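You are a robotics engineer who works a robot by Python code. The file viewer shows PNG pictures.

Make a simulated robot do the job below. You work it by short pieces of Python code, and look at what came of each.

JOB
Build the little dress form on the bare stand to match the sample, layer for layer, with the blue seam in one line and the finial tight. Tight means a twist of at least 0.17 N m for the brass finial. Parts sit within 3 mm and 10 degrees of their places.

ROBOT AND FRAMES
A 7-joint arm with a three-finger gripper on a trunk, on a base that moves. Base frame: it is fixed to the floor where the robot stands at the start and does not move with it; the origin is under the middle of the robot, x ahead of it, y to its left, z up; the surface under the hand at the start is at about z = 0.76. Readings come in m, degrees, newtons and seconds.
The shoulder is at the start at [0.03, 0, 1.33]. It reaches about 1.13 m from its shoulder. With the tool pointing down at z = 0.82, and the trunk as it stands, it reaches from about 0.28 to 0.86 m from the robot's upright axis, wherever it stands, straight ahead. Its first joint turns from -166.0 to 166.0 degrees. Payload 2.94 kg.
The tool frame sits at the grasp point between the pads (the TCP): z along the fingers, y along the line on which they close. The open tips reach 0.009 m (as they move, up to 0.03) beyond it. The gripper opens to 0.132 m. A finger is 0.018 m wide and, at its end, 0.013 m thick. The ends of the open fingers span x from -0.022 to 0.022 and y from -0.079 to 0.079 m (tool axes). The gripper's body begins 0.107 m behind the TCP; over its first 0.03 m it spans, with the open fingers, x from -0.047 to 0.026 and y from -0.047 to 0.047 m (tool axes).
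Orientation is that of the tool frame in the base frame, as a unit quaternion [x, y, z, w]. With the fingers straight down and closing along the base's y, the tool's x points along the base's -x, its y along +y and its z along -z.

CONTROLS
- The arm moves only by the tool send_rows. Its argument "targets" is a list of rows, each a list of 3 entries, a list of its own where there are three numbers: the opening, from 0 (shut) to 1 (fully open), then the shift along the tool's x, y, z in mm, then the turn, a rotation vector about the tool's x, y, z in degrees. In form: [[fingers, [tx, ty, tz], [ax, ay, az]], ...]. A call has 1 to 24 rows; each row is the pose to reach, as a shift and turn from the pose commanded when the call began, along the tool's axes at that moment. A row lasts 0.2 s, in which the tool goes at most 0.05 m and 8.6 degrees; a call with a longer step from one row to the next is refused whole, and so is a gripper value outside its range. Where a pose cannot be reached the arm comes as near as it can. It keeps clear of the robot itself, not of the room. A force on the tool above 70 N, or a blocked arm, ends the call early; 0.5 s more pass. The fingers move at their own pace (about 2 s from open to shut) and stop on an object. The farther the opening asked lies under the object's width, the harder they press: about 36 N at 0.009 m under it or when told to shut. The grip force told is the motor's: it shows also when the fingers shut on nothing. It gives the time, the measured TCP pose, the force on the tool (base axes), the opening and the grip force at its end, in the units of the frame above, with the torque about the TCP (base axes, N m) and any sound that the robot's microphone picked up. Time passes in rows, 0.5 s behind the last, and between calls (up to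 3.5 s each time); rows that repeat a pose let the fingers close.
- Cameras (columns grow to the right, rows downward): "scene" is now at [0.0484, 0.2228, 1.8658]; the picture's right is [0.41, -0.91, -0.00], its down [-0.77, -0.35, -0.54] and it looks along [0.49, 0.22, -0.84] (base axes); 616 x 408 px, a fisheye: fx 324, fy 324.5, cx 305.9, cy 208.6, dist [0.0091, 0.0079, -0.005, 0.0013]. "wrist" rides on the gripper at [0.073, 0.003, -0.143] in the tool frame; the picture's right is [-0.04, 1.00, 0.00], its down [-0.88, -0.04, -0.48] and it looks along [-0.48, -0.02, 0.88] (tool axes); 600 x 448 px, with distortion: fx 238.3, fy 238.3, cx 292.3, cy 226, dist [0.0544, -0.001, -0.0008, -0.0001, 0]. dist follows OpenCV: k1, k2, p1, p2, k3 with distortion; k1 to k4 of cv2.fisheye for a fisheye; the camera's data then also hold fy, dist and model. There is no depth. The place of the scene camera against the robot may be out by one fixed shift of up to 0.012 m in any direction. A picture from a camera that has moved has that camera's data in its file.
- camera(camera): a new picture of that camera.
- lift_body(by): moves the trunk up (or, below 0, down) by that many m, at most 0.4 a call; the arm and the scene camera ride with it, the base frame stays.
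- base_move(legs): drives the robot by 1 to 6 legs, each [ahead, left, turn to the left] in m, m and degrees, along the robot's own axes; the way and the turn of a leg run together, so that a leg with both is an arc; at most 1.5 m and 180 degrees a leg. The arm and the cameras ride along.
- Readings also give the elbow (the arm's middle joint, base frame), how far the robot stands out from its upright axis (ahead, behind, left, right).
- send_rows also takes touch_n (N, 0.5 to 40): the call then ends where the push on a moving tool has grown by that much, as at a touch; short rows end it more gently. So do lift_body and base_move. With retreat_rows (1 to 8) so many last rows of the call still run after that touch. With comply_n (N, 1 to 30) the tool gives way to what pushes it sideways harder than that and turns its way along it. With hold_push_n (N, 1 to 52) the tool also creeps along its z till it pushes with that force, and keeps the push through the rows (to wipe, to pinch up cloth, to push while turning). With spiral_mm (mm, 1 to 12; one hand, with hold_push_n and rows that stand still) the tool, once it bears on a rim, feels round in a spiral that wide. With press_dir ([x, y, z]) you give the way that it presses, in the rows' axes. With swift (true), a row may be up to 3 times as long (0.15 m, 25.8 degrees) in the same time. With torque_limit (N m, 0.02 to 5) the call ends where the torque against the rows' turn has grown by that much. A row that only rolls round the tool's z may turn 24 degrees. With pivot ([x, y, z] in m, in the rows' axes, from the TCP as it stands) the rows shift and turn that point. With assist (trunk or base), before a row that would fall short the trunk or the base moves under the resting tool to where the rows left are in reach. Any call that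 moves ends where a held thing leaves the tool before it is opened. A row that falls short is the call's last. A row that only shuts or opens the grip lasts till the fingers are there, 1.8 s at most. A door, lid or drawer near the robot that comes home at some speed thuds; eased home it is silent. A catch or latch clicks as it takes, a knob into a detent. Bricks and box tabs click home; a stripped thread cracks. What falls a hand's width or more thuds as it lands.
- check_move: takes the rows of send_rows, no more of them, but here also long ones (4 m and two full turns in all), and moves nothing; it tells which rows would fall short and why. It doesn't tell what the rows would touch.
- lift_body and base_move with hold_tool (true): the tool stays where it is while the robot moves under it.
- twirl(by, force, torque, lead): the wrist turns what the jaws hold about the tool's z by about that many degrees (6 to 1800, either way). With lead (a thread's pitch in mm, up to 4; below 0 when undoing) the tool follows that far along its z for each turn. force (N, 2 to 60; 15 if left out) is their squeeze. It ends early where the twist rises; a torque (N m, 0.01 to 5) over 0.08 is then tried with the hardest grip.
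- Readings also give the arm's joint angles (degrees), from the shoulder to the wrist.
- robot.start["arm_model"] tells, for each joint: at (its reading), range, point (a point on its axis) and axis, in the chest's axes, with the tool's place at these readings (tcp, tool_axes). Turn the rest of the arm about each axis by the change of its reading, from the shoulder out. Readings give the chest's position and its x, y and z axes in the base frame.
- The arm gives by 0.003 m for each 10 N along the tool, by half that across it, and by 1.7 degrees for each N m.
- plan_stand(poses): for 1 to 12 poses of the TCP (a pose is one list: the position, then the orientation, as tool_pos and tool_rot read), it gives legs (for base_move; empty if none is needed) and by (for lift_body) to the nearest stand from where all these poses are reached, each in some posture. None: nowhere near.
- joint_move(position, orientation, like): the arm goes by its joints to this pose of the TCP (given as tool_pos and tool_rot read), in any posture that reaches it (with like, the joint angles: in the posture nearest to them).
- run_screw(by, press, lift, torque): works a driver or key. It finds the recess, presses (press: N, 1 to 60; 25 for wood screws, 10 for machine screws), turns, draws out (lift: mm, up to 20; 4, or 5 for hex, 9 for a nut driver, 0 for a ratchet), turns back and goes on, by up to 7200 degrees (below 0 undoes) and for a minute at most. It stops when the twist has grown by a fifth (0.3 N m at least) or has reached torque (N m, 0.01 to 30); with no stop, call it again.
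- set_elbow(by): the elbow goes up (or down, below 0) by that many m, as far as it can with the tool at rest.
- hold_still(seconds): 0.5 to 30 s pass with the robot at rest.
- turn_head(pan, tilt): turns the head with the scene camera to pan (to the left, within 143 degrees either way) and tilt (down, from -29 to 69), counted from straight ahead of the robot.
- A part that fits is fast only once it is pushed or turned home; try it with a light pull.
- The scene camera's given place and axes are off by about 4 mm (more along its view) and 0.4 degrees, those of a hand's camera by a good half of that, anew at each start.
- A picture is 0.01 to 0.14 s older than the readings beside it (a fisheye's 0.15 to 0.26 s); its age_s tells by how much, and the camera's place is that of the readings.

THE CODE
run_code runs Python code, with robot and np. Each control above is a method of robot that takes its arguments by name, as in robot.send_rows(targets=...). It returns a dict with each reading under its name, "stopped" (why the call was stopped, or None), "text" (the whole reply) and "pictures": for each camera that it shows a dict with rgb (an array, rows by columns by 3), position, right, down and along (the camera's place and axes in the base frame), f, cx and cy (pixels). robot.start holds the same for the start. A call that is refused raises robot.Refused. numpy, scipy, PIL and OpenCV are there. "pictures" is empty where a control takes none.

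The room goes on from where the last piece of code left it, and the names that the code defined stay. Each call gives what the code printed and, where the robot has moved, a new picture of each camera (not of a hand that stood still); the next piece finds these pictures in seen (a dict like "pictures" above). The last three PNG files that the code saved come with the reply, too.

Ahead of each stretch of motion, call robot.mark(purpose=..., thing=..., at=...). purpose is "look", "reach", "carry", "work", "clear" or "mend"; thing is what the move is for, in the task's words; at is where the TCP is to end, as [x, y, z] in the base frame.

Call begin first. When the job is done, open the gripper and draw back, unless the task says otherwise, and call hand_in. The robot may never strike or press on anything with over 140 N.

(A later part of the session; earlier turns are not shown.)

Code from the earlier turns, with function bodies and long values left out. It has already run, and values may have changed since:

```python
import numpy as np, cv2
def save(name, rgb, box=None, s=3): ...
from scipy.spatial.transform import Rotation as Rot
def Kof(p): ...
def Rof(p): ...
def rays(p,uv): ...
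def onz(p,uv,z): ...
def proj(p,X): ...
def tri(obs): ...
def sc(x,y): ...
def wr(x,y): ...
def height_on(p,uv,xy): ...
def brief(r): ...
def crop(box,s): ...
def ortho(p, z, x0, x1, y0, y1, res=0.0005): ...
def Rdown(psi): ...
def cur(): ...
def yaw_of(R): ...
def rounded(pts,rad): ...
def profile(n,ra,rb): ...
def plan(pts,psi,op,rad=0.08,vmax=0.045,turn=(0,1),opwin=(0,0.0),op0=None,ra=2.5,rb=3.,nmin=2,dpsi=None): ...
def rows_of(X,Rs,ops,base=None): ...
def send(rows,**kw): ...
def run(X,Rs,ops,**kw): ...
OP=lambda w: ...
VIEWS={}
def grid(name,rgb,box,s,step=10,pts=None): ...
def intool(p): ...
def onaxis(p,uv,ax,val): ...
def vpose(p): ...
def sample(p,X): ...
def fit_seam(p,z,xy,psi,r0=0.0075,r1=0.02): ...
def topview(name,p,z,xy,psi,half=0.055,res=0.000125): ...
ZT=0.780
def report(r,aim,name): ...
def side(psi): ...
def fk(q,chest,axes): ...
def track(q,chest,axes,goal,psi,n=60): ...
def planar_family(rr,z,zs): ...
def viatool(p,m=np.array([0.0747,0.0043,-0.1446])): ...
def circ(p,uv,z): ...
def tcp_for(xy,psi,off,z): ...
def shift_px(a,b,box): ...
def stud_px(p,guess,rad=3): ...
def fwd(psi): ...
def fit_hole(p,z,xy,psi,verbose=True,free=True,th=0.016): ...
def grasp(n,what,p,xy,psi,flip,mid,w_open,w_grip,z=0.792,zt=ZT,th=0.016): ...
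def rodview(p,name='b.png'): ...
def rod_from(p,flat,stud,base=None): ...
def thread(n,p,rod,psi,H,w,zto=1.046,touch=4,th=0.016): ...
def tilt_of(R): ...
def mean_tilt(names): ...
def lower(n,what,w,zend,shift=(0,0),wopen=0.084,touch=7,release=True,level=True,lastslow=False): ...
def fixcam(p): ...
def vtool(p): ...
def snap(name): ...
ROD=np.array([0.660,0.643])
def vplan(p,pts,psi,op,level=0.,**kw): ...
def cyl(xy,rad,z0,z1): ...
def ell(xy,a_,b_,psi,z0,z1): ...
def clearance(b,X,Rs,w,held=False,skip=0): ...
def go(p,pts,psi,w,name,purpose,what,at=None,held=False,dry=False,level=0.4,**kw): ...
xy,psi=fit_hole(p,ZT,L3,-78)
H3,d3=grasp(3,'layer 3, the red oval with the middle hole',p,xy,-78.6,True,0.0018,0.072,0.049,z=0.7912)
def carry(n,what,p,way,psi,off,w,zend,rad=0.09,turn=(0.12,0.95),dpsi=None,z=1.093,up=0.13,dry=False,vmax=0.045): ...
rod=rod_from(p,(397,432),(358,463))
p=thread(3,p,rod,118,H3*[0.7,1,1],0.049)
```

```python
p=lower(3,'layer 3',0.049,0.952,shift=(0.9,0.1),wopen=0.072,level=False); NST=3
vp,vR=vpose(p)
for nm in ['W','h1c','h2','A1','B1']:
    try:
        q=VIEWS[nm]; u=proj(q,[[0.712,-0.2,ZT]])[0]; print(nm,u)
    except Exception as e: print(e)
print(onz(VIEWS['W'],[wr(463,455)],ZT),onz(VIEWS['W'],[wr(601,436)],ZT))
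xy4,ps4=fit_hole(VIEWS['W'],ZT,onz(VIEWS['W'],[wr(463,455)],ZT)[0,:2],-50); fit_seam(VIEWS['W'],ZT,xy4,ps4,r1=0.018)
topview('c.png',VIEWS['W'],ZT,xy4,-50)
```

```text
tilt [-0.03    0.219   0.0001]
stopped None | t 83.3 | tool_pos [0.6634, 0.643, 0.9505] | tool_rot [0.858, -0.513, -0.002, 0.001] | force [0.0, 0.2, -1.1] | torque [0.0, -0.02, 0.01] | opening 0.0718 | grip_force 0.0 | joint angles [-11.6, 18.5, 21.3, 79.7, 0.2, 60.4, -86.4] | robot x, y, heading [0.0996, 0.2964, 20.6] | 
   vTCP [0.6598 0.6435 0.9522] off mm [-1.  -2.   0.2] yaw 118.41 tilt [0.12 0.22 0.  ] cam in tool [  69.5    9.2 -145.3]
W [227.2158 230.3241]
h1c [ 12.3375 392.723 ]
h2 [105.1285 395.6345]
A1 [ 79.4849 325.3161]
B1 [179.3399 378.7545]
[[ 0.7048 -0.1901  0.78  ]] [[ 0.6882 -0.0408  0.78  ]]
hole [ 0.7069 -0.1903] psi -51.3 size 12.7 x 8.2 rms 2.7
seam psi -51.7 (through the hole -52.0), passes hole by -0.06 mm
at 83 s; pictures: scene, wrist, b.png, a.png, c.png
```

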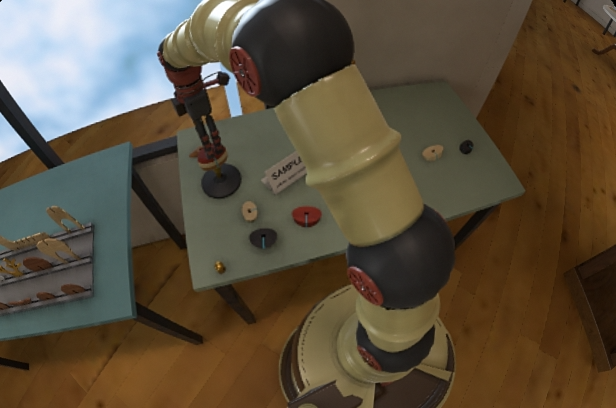

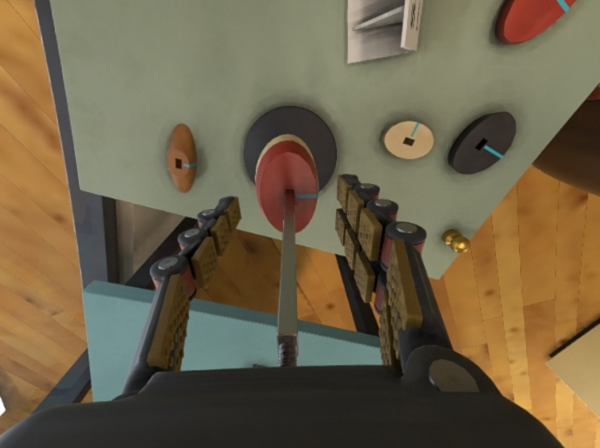

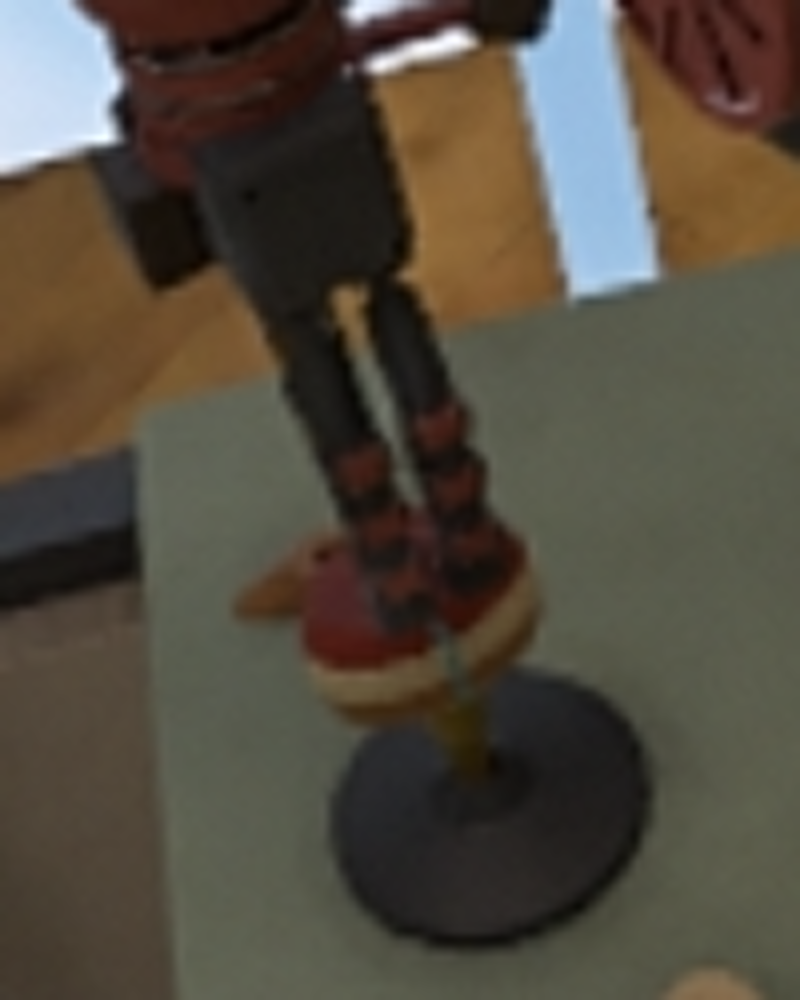

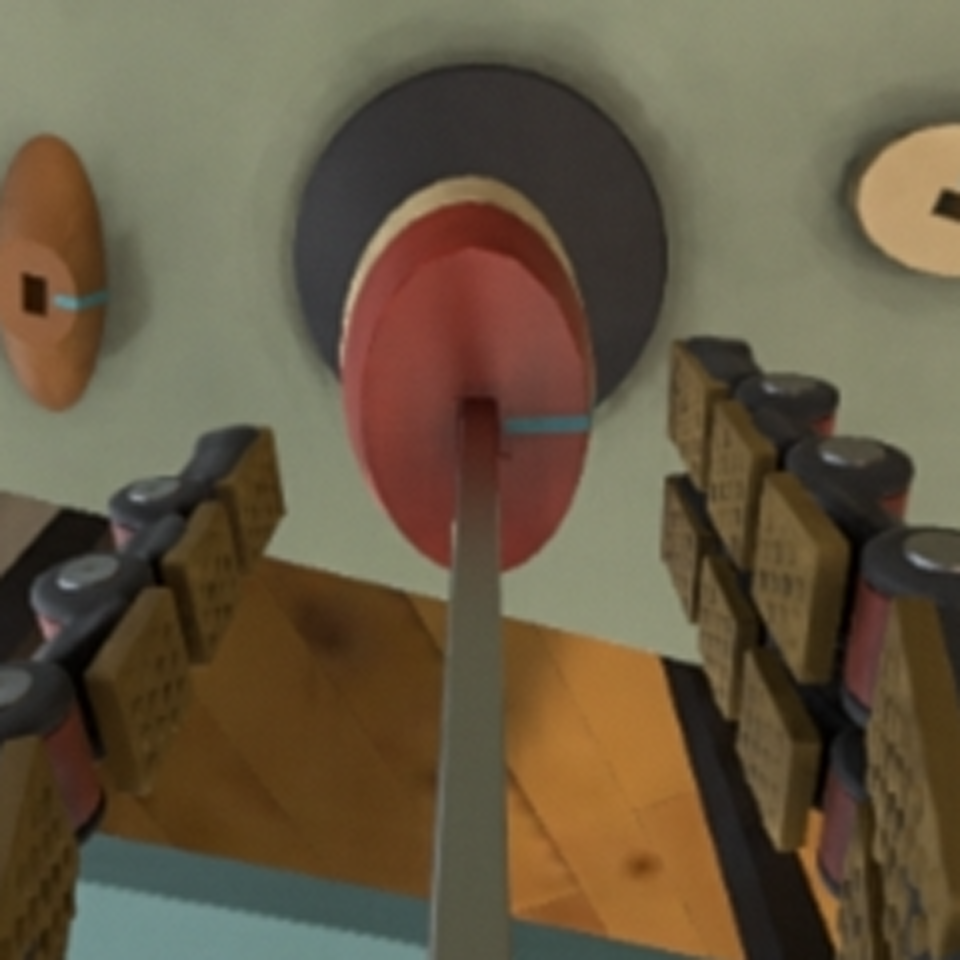

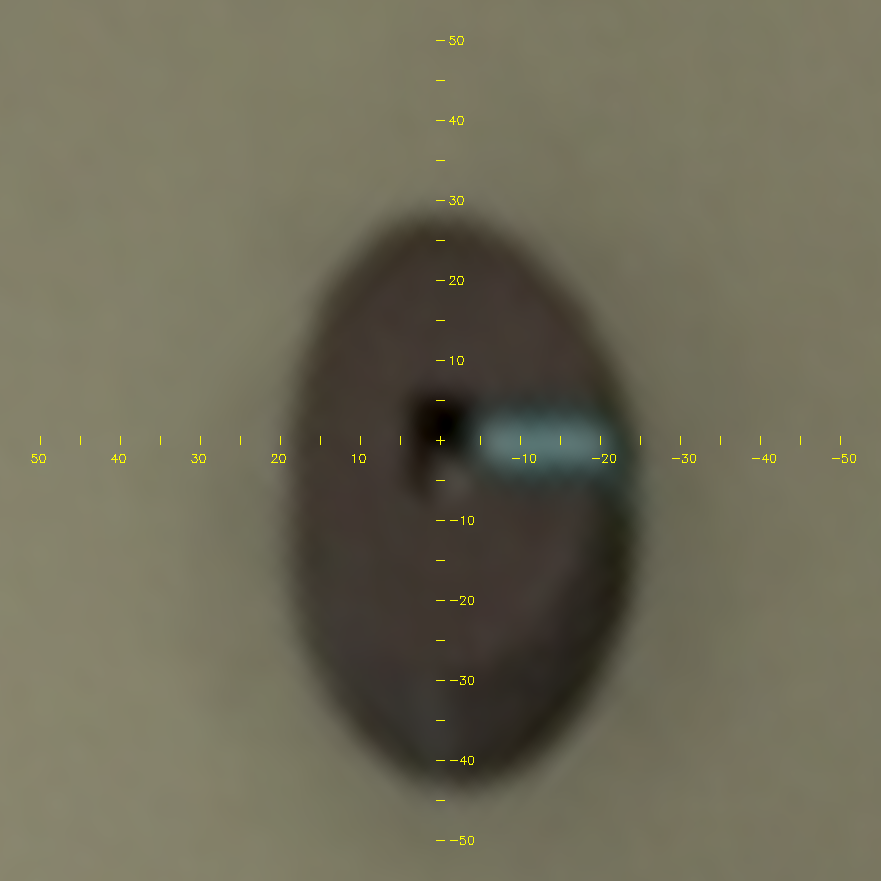

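```python
p=VIEWS['R3']; vp,vR=vpose(p)
g=xy4
pts=[vp+[0,0,0.03],vp+[0,0,0.042]+0.07*fwd(-68),[0.595,0.27,0.98],[0.695,-0.15,0.92],[g[0],g[1],0.865]]
p=go(p,pts,-26,0.066,'h4','reach','layer 4, the small black oval',at=[g[0],g[1],0.791],rad=[0.02,0.04,0.18,0.07],turn=(0.12,1.0),ra=3.5,rb=3,vmax=0.049,dpsi=-144)
xy,psi=fit_hole(p,ZT,xy4,-52); psi=fit_seam(p,ZT,xy,psi,r1=0.017)
topview('a.png',p,ZT,xy,psi)
```

```text
23 every row is in reach {'rod': (0.018, 1), 'stack': (0.03, 1), 'sample': (0.052, 10), 'sign': (0.121, 8), 'finial': (0.252, 1), 'foot': (0.158, 1)}
stopped None | t 89.0 | tool_pos [0.7053, -0.1907, 0.8673] | tool_rot [0.224, 0.975, -0.002, 0.001] | force [0.6, -0.5, -0.7] | torque [0.02, -0.01, 0.04] | opening 0.0658 | grip_force 0.1 | joint angles [61.2, 42.4, 16.2, 56.5, -0.2, 64.4, -14.8] | robot x, y, heading [0.0996, 0.2964, 20.6] | 
   vTCP [ 0.7044 -0.1888  0.868 ] off mm [-2.5  1.5  3. ] yaw -25.74 tilt [-0.41 -0.09 -0.  ] cam in tool [  73.3    7.7 -144.4]
hole [ 0.7059 -0.1898] psi -51.4 size 13.1 x 8.2 rms 1.6
seam psi -50.8 (through the hole -51.2), passes hole by -0.07 mm
at 89 s; pictures: scene, wrist, a.png
```

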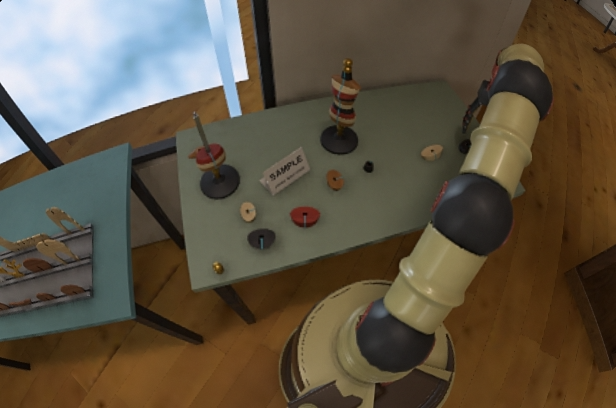

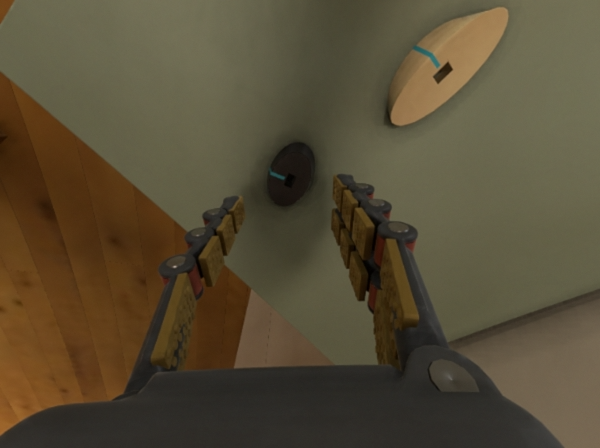

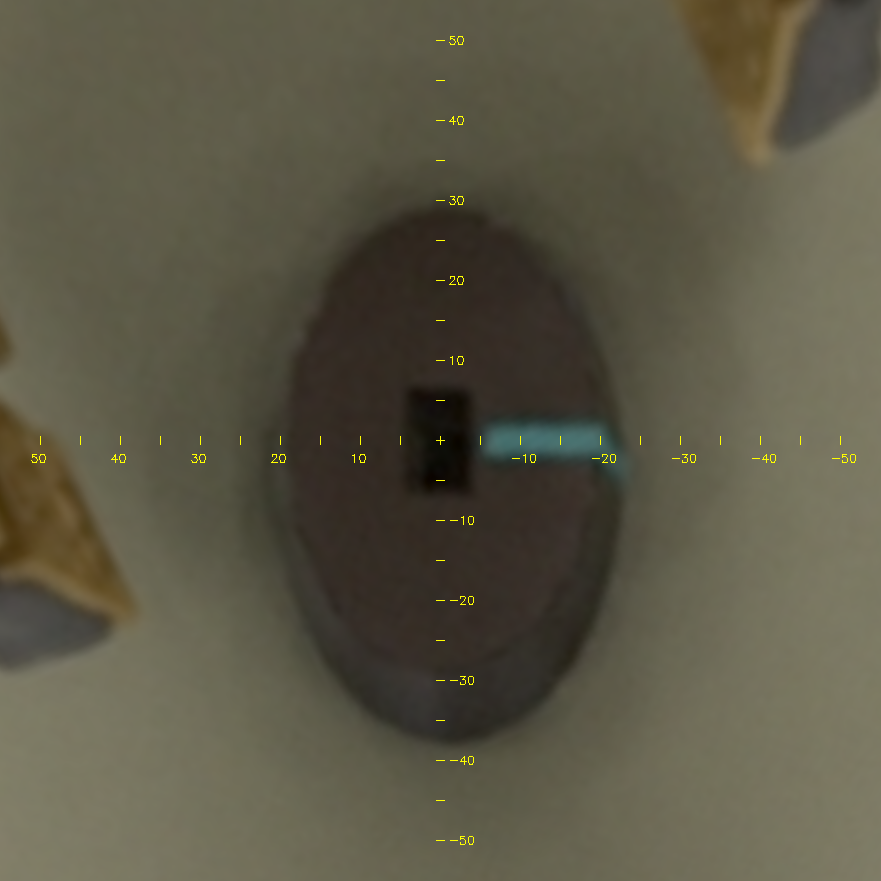

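```python
H4,d4=grasp(4,'layer 4, the small black oval',p,xy,-51.2,False,0.0,0.066,0.040,z=0.7925)
```

```text
stopped None | t 91.8 | tool_pos [0.7069, -0.193, 0.7889] | tool_rot [0.432, 0.902, 0.001, 0.0] | force [0.4, 1.6, 0.5] | torque [-0.05, 0.01, -0.03] | opening 0.0457 | grip_force 17.0 | joint angles [61.3, 46.8, 18.5, 55.8, 0.1, 58.5, 10.4] | robot x, y, heading [0.0996, 0.2964, 20.6] | 
   vTCP [ 0.7042 -0.1913  0.7903] off mm [-1.7 -1.5 -2.2] yaw -51.27 tilt [-0.14 -0.02 -0.  ] cam in tool [  74.8    5.7 -144.9]
hole [ 0.7031 -0.1907] psi -49.9 size 12.9 x 8.1 rms 1.7
seam psi -51.0 (through the hole -51.0), passes hole by -0.00 mm
hole in tool [ 0.0012 -0.0004  0.0103] turned in hand 0.3
at 92 s; pictures: scene, wrist, a.png
```

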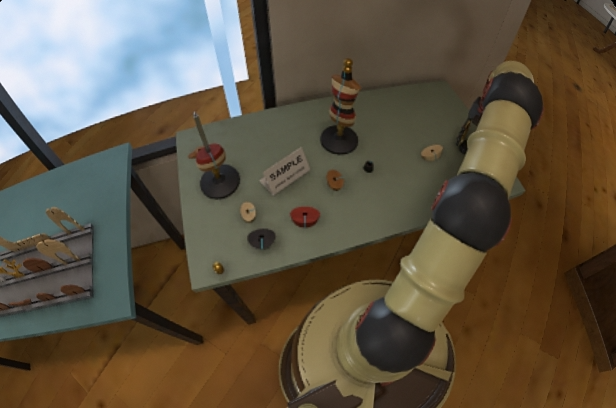

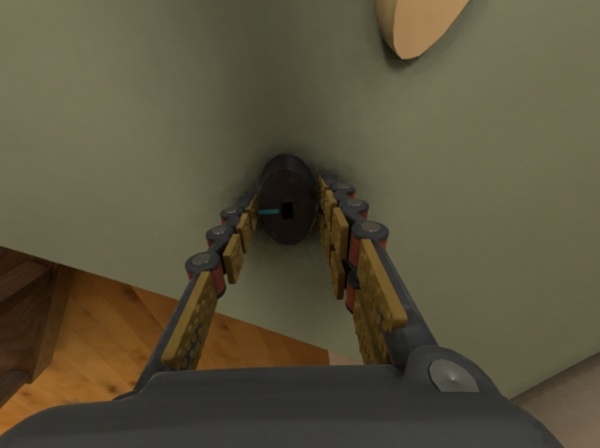

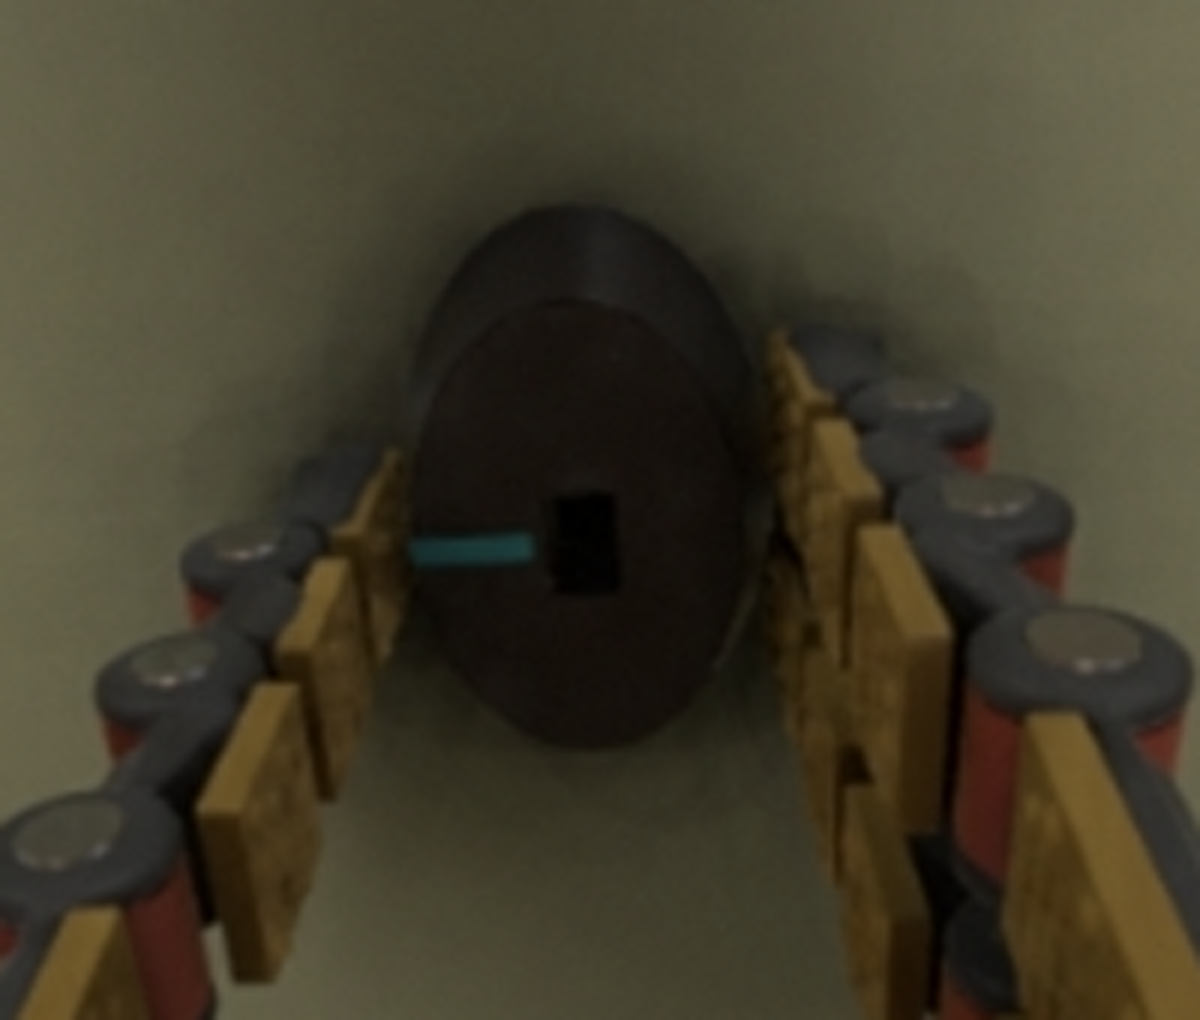

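```python
p=carry(4,'layer 4, the small black oval',VIEWS['g4'],[[0.605,0.25,1.09]],-62,(0.052,0.014),0.040,0.952,rad=[0.08,0.2],up=0.10,vmax=0.048)
```

```text
23 every row is in reach {'rod': (0.011, 22), 'stack': (0.157, 22), 'sample': (0.051, 14), 'sign': (0.217, 14), 'finial': (0.351, 21), 'foot': (0.284, 19)}
stopped None | t 97.5 | tool_pos [0.6777, 0.5892, 1.0909] | tool_rot [0.514, 0.858, -0.002, 0.0] | force [0.3, 0.0, -0.3] | torque [-0.02, 0.0, 0.02] | opening 0.0457 | grip_force 16.6 | joint angles [-6.8, 14.1, 15.6, 74.3, -0.1, 75.8, 89.2] | robot x, y, heading [0.0996, 0.2964, 20.6] | 
   vTCP [0.6764 0.5905 1.0926] off mm [ 4.4 -0.  -0.4] yaw -61.95 tilt [-0.33  0.05 -0.  ] cam in tool [  73.5    5.8 -145.3]
at 98 s; pictures: scene, wrist, b.png, a.png
```

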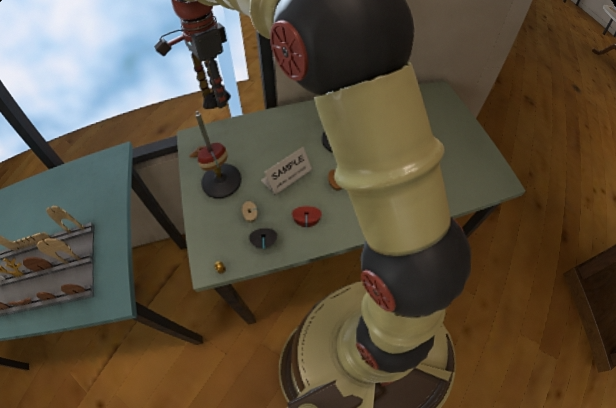

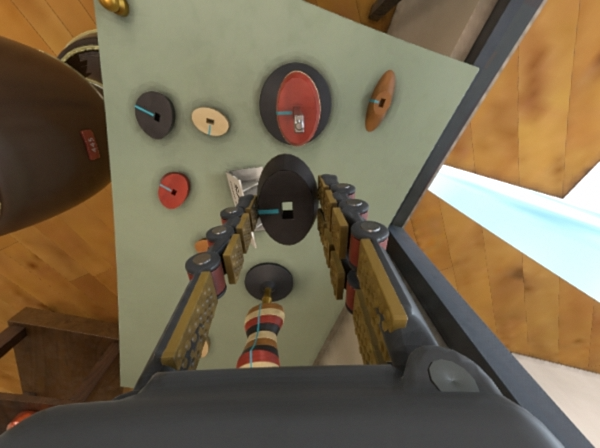

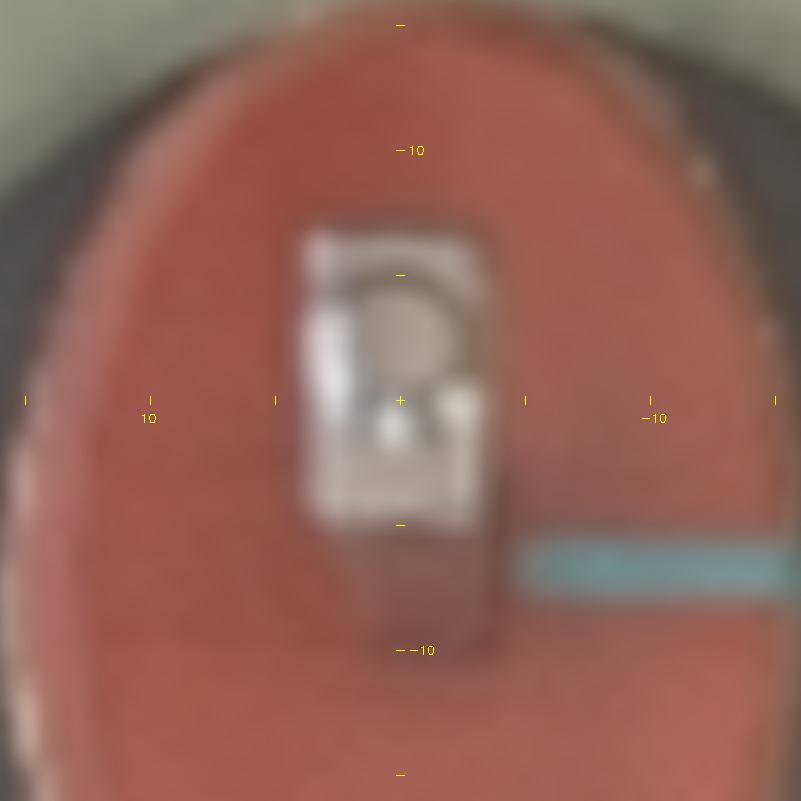

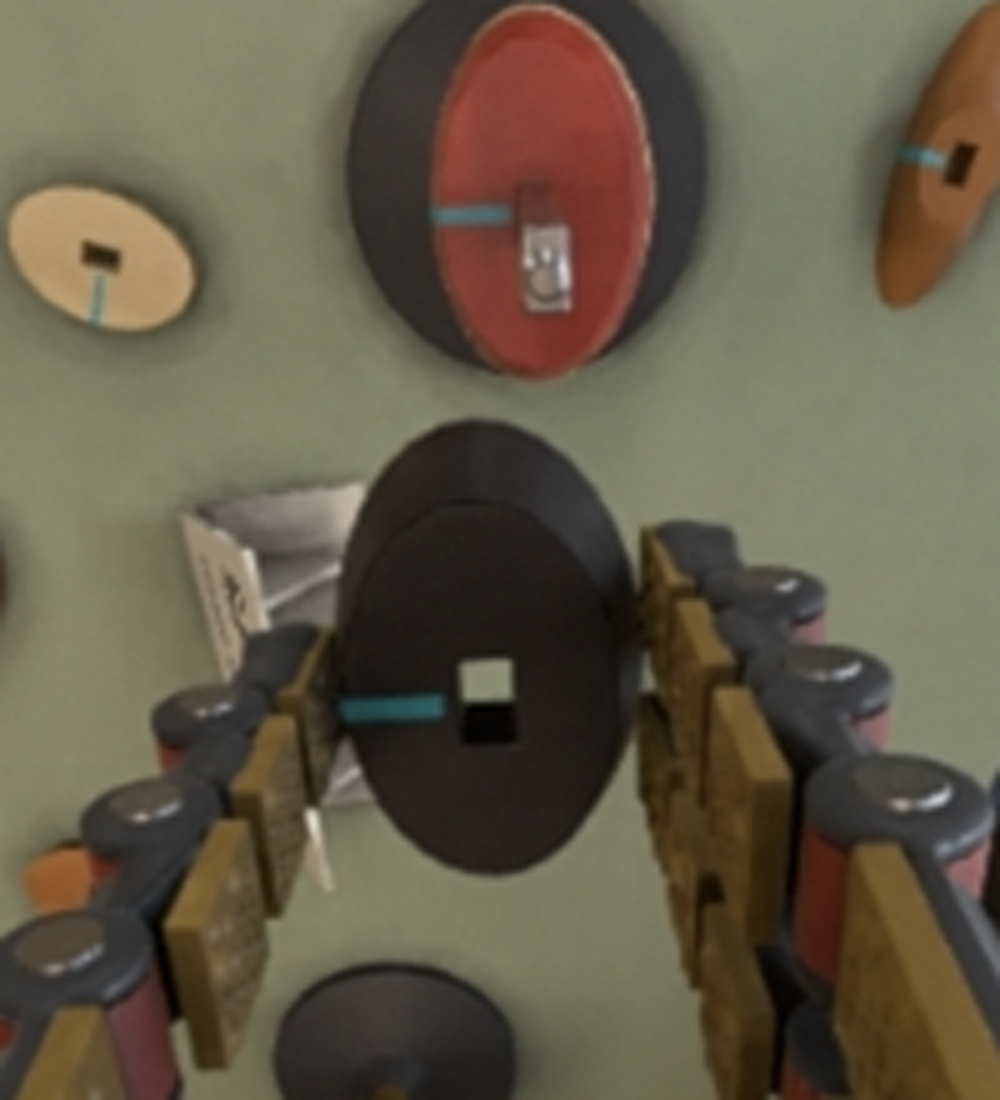

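```python
print(shift_px(VIEWS['g4'],p,(258,203,280,219)))
rod=rod_from(p,(395,380),(402,338))
p=thread(4,p,rod,-62,np.array([0.0005,-0.0004,0.0113]),0.040)
```

```text
(0.9938057055466127, np.float32(-0.15209961), np.float32(-0.019851685))
rod by flat [0.6606 0.6424] by stud [0.6603 0.6418] diff mm along/side [ 0.41 -0.49]
stopped None | t 98.9 | tool_pos [0.6602, 0.6413, 1.0847] | tool_rot [0.514, 0.858, -0.002, 0.001] | force [0.3, 0.4, -0.1] | torque [0.02, -0.02, 0.0] | opening 0.0457 | grip_force 16.7 | joint angles [-11.7, 15.8, 15.5, 72.8, -0.2, 75.7, 94.1] | robot x, y, heading [0.0996, 0.2964, 20.6] | 
   vTCP [0.6595 0.6433 1.0855] off mm [-1.5  1.5 -0.8] yaw -61.91 tilt [-0.41  0.09 -0.  ] cam in tool [  73.8    6.9 -144.5]
stopped stopped in row 7: the force on the tool changed by as much as was asked; the commanded pose now lies on the row's line, as far along as the tool got | t 100.8 | tool_pos [0.6602, 0.6428, 1.0641] | tool_rot [0.514, 0.858, -0.001, 0.002] | force [3.3, 0.4, -0.1] | torque [0.0, -0.07, 0.0] | opening 0.0457 | grip_force 16.1 | joint angles [-11.8, 15.6, 16.7, 74.2, -0.3, 73.2, 94.2] | robot x, y, heading [0.0996, 0.2964, 20.6] | 
   vTCP [0.6594 0.6438 1.0662] off mm [-1.7  1.9 20.9] yaw -61.99 tilt [-0.49 -0.02 -0.  ] cam in tool [  73.1    6.7 -145.6]
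    ["stopped in row 7: the force on the tool changed by as much as was asked; the commanded pose now lies on the row's line, as far along as the tool got"]
force in tool [-1.2  3.1  0.1]
at 101 s; pictures: scene, wrist, a.png
```

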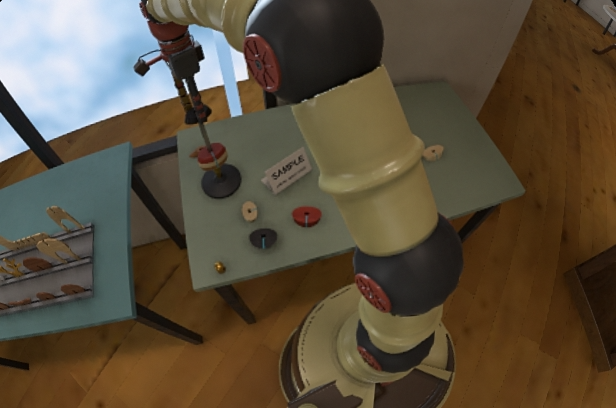

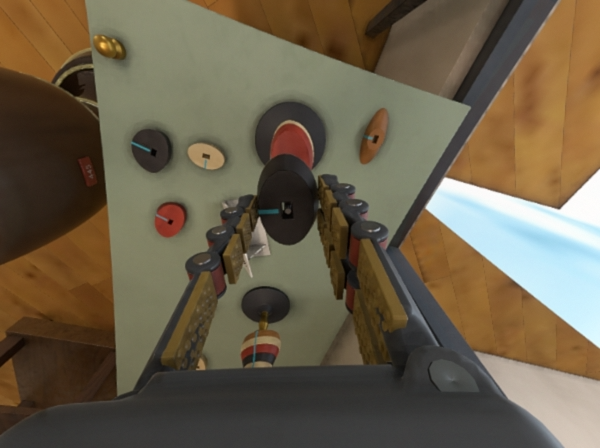

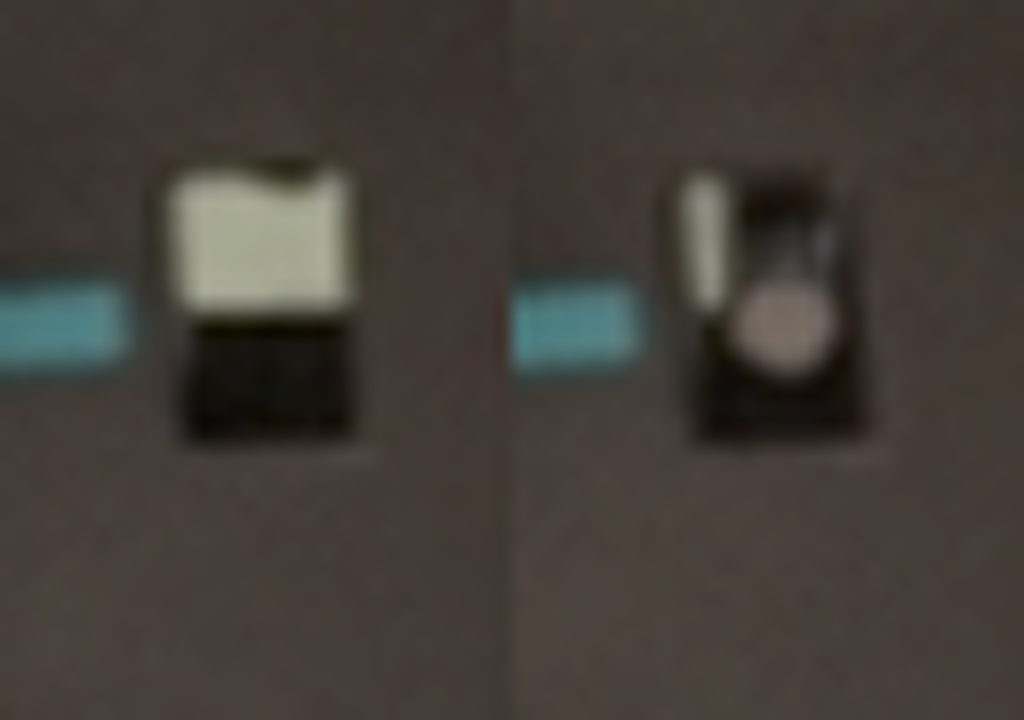

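```python
def lower(n,what,w,zend,shift=(0,0),wopen=0.084,touch=7,release=True,frm='E',first=0.0049):
    p=VIEWS[frm+'%d'%n]; vp,vR=vpose(p); tl=mean_tilt(['C%d'%n,frm+'%d'%n])*0.7; psi=yaw_of(vR)
    R0=Rot.from_rotvec(tl)*Rdown(psi)
    d=Rdown(psi).apply([shift[0]/1000,shift[1]/1000,0])
    L=vp[2]-zend; zs=np.linspace(first,L,int(np.ceil((L-first)/0.0049))+1)
    if len(zs)>23: zs=np.linspace(first,L,23)
    X=[vp+d-[0,0,z] for z in zs]; rows=rows_of(X,[R0]*len(X),[OP(w)]*len(X),(vp,R0))
    if release: rows.append([OP(wopen),rows[-1][1],rows[-1][2]])
    r=send(rows,touch_n=touch); p=report(r,X[-1],'R%d'%n)
    print('force in tool',np.round(vpose(p)[1].inv().apply(r['force']),1))
    save('b.png',robot.camera(camera='scene')['pictures']['scene']['rgb'],(160,80,260,205),8)
    save('a.png',p['rgb'],(170,90,410,330),4)
    return p
p=lower(4,'layer 4',0.040,0.952,shift=(-0.6,1.2),wopen=0.066,first=0.0005); NST=4
```

```text
stopped None | t 106.5 | tool_pos [0.6618, 0.642, 0.9508] | tool_rot [0.515, 0.857, 0.001, 0.001] | force [-0.1, -1.1, -0.1] | torque [0.01, 0.0, 0.02] | opening 0.0657 | grip_force 0.1 | joint angles [-11.6, 17.5, 22.9, 79.1, 0.0, 60.2, 94.0] | robot x, y, heading [0.0996, 0.2964, 20.7] | 
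   vTCP [0.6594 0.6443 0.9515] off mm [-1.3  0.5 -0.5] yaw -61.92 tilt [-0.15 -0.09  0.  ] cam in tool [  74.9    5.4 -144.3]
force in tool [-0.9 -0.6  0.1]
at 107 s; pictures: scene, wrist, b.png, a.png
```

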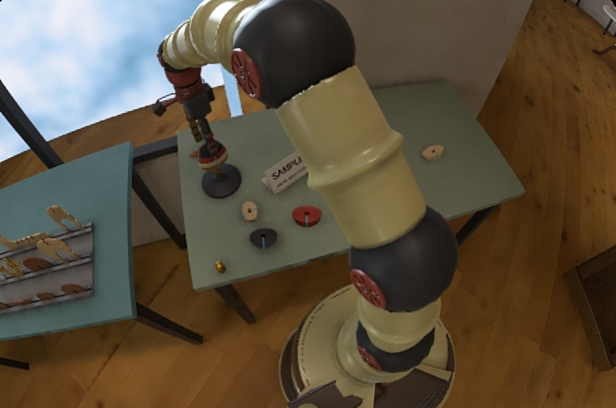

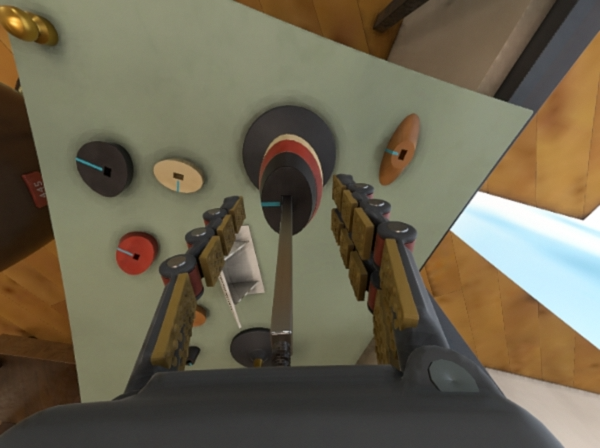

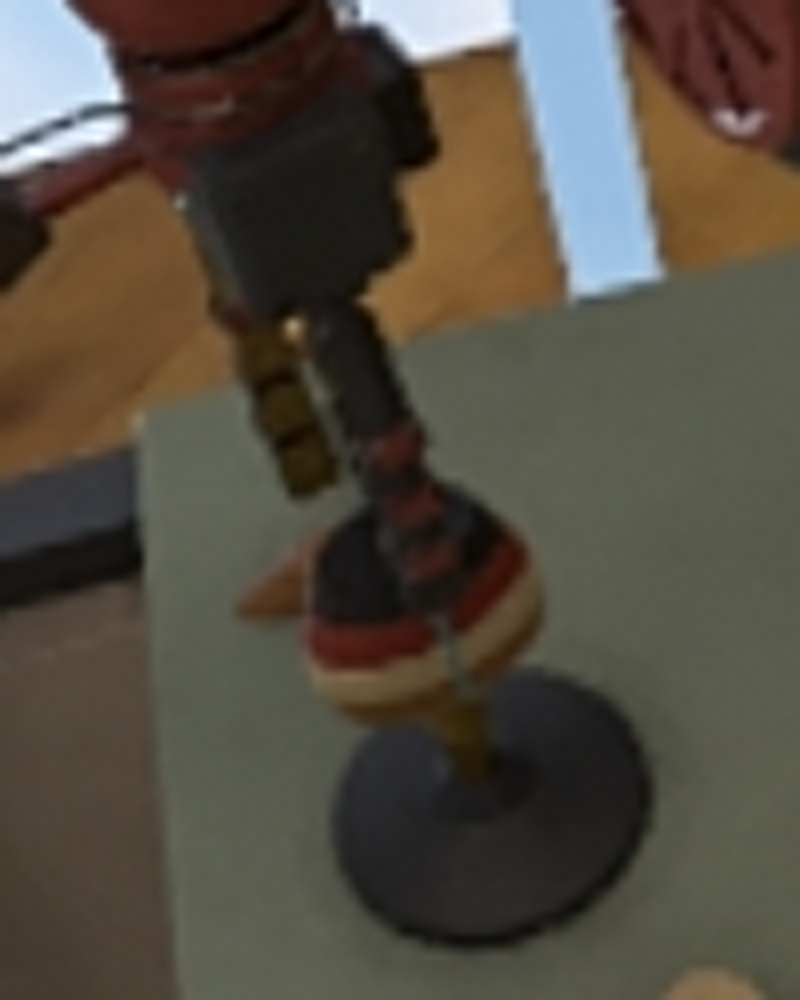

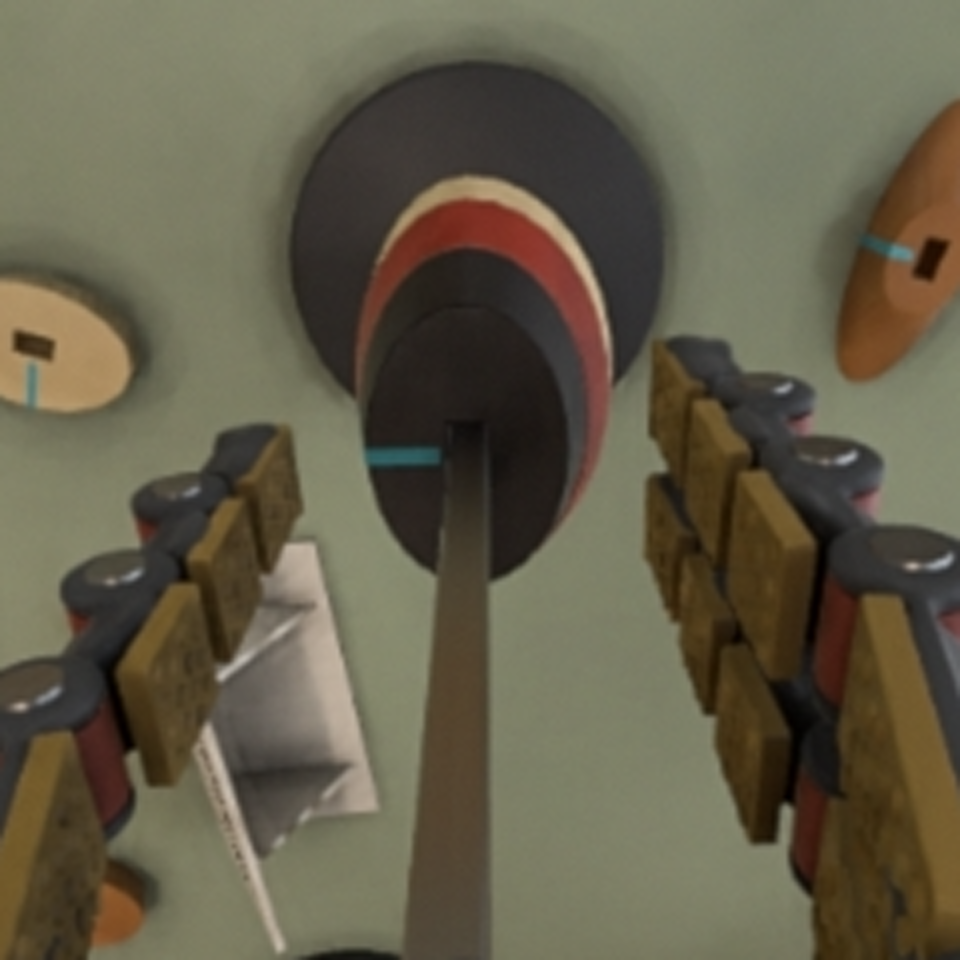

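```python
xy5,ps5=fit_hole(VIEWS['R4'],ZT,[0.537,0.558],10)
p=VIEWS['R4']; vp,vR=vpose(p); g=xy5
pts=[vp+[0,0,0.03],vp+[0,0,0.04]+0.075*fwd(-72),[0.555,0.555,0.96],[g[0],g[1],0.845]]
p=go(p,pts,10,0.066,'h5','reach','layer 5, the small cream oval',at=[g[0],g[1],0.792],rad=[0.02,0.04,0.07],turn=(0.22,0.97),ra=3.5,rb=3,vmax=0.04)
xy,psi=fit_hole(p,ZT,xy5,10); psi=fit_seam(p,ZT,xy,psi,r1=0.019)
topview('a.png',p,ZT,xy,psi)
```

```text
hole [0.5351 0.5593] psi 8.7 size 12.7 x 7.7 rms 4.2
15 every row is in reach {'rod': (0.012, 1), 'stack': (0.008, 1), 'sample': (0.238, 5), 'sign': (0.039, 12), 'finial': (0.118, 14), 'foot': (0.064, 14)}
stopped None | t 109.9 | tool_pos [0.5367, 0.5573, 0.8432] | tool_rot [-0.087, 0.996, -0.003, -0.003] | force [-0.9, -0.5, -0.8] | torque [0.0, 0.0, -0.03] | opening 0.0657 | grip_force 0.1 | joint angles [-11.0, 2.9, 35.2, 102.5, -0.2, 39.5, 21.7] | robot x, y, heading [0.0996, 0.2964, 20.6] | 
   vTCP [0.5342 0.5579 0.8443] off mm [-0.9 -1.4 -0.7] yaw 9.84 tilt [-0.48  0.1   0.  ] cam in tool [  74.2    7.8 -144.6]
hole [0.5364 0.5591] psi 9.4 size 12.7 x 7.8 rms 3.0
seam psi 9.3 (through the hole 9.8), passes hole by 0.12 mm
at 110 s; pictures: scene, wrist, a.png
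```

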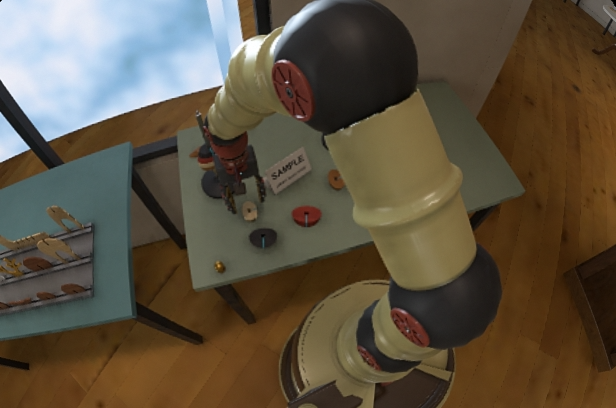

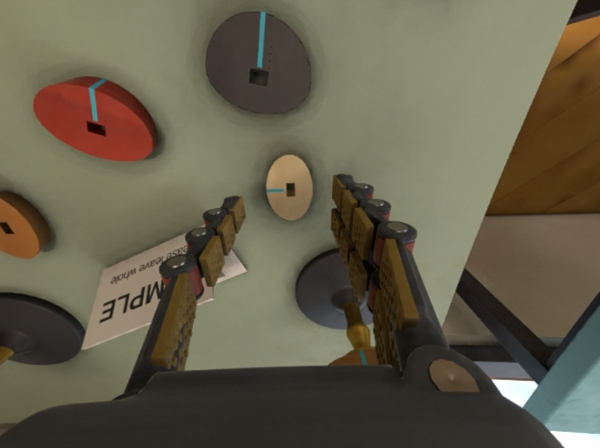

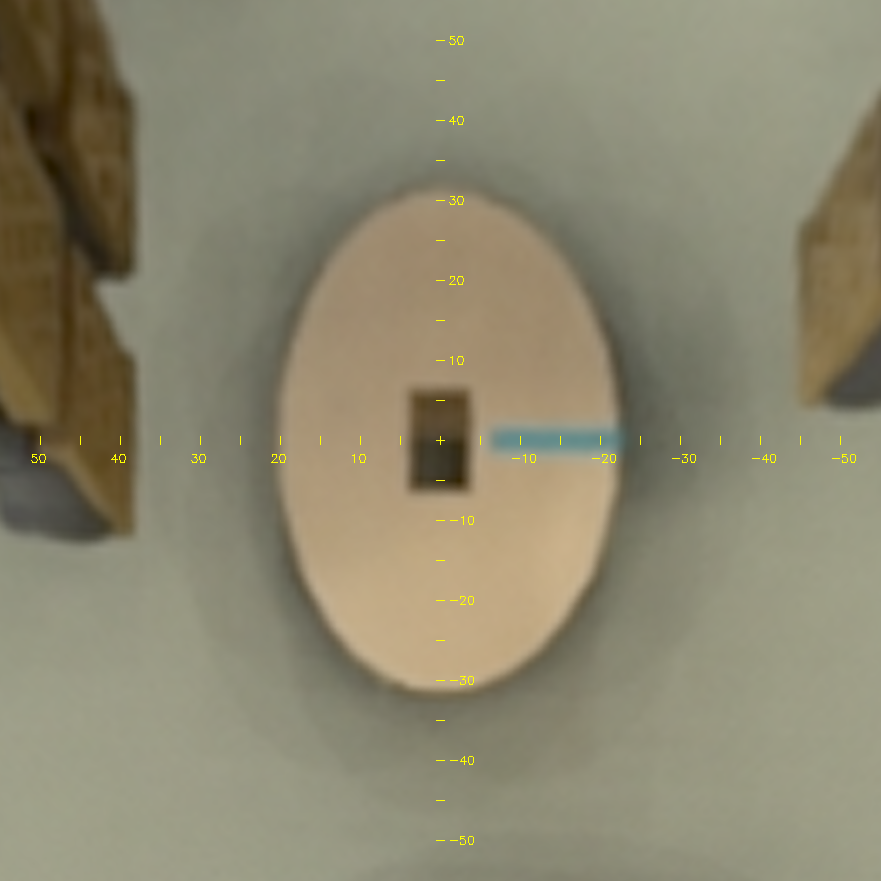

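```python
def grasp(n,what,p,xy,psi,flip,mid,w_open,w_grip,z=0.792,zt=ZT,th=0.016,level=0.4,r1=0.019,along=0.):
    tp=psi-180 if flip else psi
    g=xy+side(psi)*mid+fwd(psi)[:2]*along; vp,_=vpose(p)
    X,Rs,ops,b=vplan(p,[[g[0],g[1],(vp[2]*2+z)/3],[g[0],g[1],z]],tp,OP(w_open),level=level,vmax=0.014,rad=0.015,turn=(0,0.6),ra=2,rb=3)
    rows=rows_of(X,Rs,ops,b); rows.append([OP(w_grip),rows[-1][1],rows[-1][2]])
    print(clearance(b,X,Rs,w_open))
    robot.mark(purpose='reach',thing=what,at=[float(v) for v in X[-1]])
    r=send(rows); p=report(r,X[-1],'g%d'%n); vp,vR=vpose(p)
    save('a.png',p['rgb'],(190,120,390,290),6)
    zt2=zt+(vp[2]-z)*0.4
    hx,hp=fit_hole(p,zt2,xy,psi,th=th)
    try: hp=fit_seam(p,zt2,hx,hp,r1=r1)
    except Exception as e: print(e)
    H=vR.inv().apply(np.r_[hx,zt2]-vp); dpsi=(hp-yaw_of(vR)+90)%180-90
    print('hole in tool',H,'turned in hand %.1f'%dpsi)
    return H,dpsi
H5,d5=grasp(5,'layer 5, the small cream oval',p,xy,9.5,False,-0.0012,0.066,0.036,z=0.7925)
```

```text
{'rod': (0.08, 3), 'stack': (0.053, 6), 'sample': (0.269, 2), 'sign': (0.039, 6), 'finial': (0.117, 0), 'foot': (0.05, 3)}
stopped None | t 112.7 | tool_pos [0.5396, 0.5576, 0.7938] | tool_rot [-0.082, 0.997, -0.001, 0.001] | force [0.3, -0.5, -0.1] | torque [0.0, -0.01, -0.02] | opening 0.041 | grip_force 15.8 | joint angles [-10.9, 6.7, 38.1, 101.5, -0.2, 33.4, 22.1] | robot x, y, heading [0.0996, 0.2964, 20.6] | 
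   vTCP [0.5384 0.559  0.7933] off mm [1.8 1.1 0.8] yaw 9.38 tilt [-0.12 -0.24 -0.  ] cam in tool [  72.7    7.9 -143.1]
hole [0.5377 0.5597] psi 9.7 size 12.5 x 7.8 rms 4.5
seam psi 9.9 (through the hole 10.3), passes hole by 0.11 mm
hole in tool [0.0006 0.0009 0.013 ] turned in hand 0.9
at 113 s; pictures: scene, wrist, a.png
```

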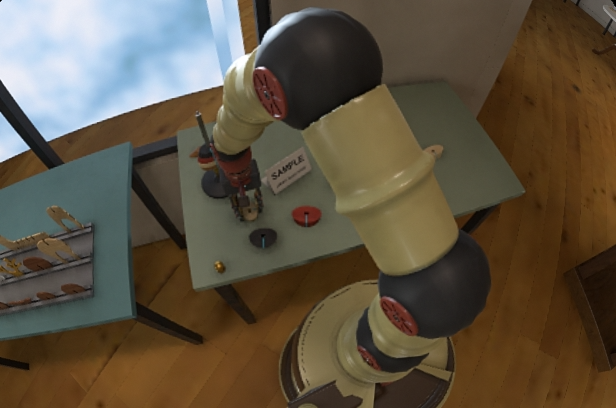

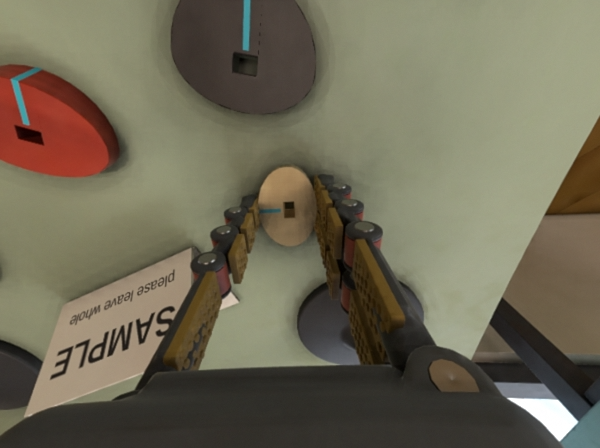

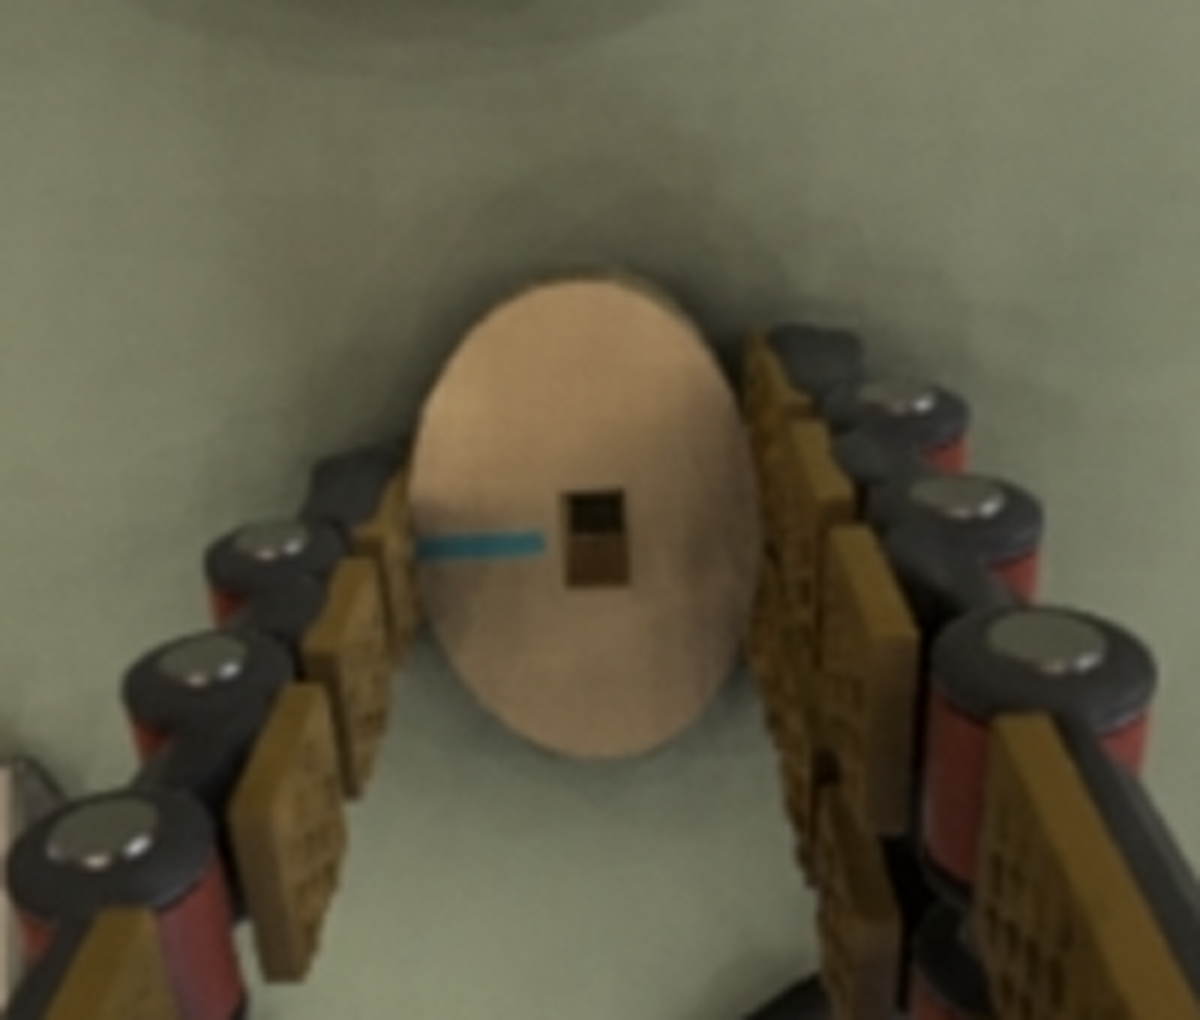

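```python
p=carry(5,'layer 5, the small cream oval',VIEWS['g5'],[[0.575,0.565,1.097]],-62,(0.042,0.028),0.036,0.953,rad=[0.1,0.06],up=0.18,z=1.095,turn=(0.1,0.95))
```

```text
14 every row is in reach {'rod': (0.013, 13), 'stack': (0.051, 2), 'sample': (0.264, 13), 'sign': (0.022, 3), 'finial': (0.112, 2), 'foot': (0.03, 1)}
stopped None | t 116.0 | tool_pos [0.6544, 0.5906, 1.0969] | tool_rot [0.514, 0.858, 0.002, -0.001] | force [0.2, 0.3, 0.9] | torque [0.01, -0.04, 0.01] | opening 0.041 | grip_force 15.9 | joint angles [-7.7, 11.1, 16.2, 77.2, 0.3, 75.2, 90.0] | robot x, y, heading [0.0996, 0.2964, 20.6] | 
   vTCP [0.6545 0.5923 1.0979] off mm [-0.5 -0.5  2.9] yaw -61.95 tilt [-0.01  0.05  0.  ] cam in tool [  73.3    7.7 -144.5]
at 116 s; pictures: scene, wrist, b.png, a.png
```

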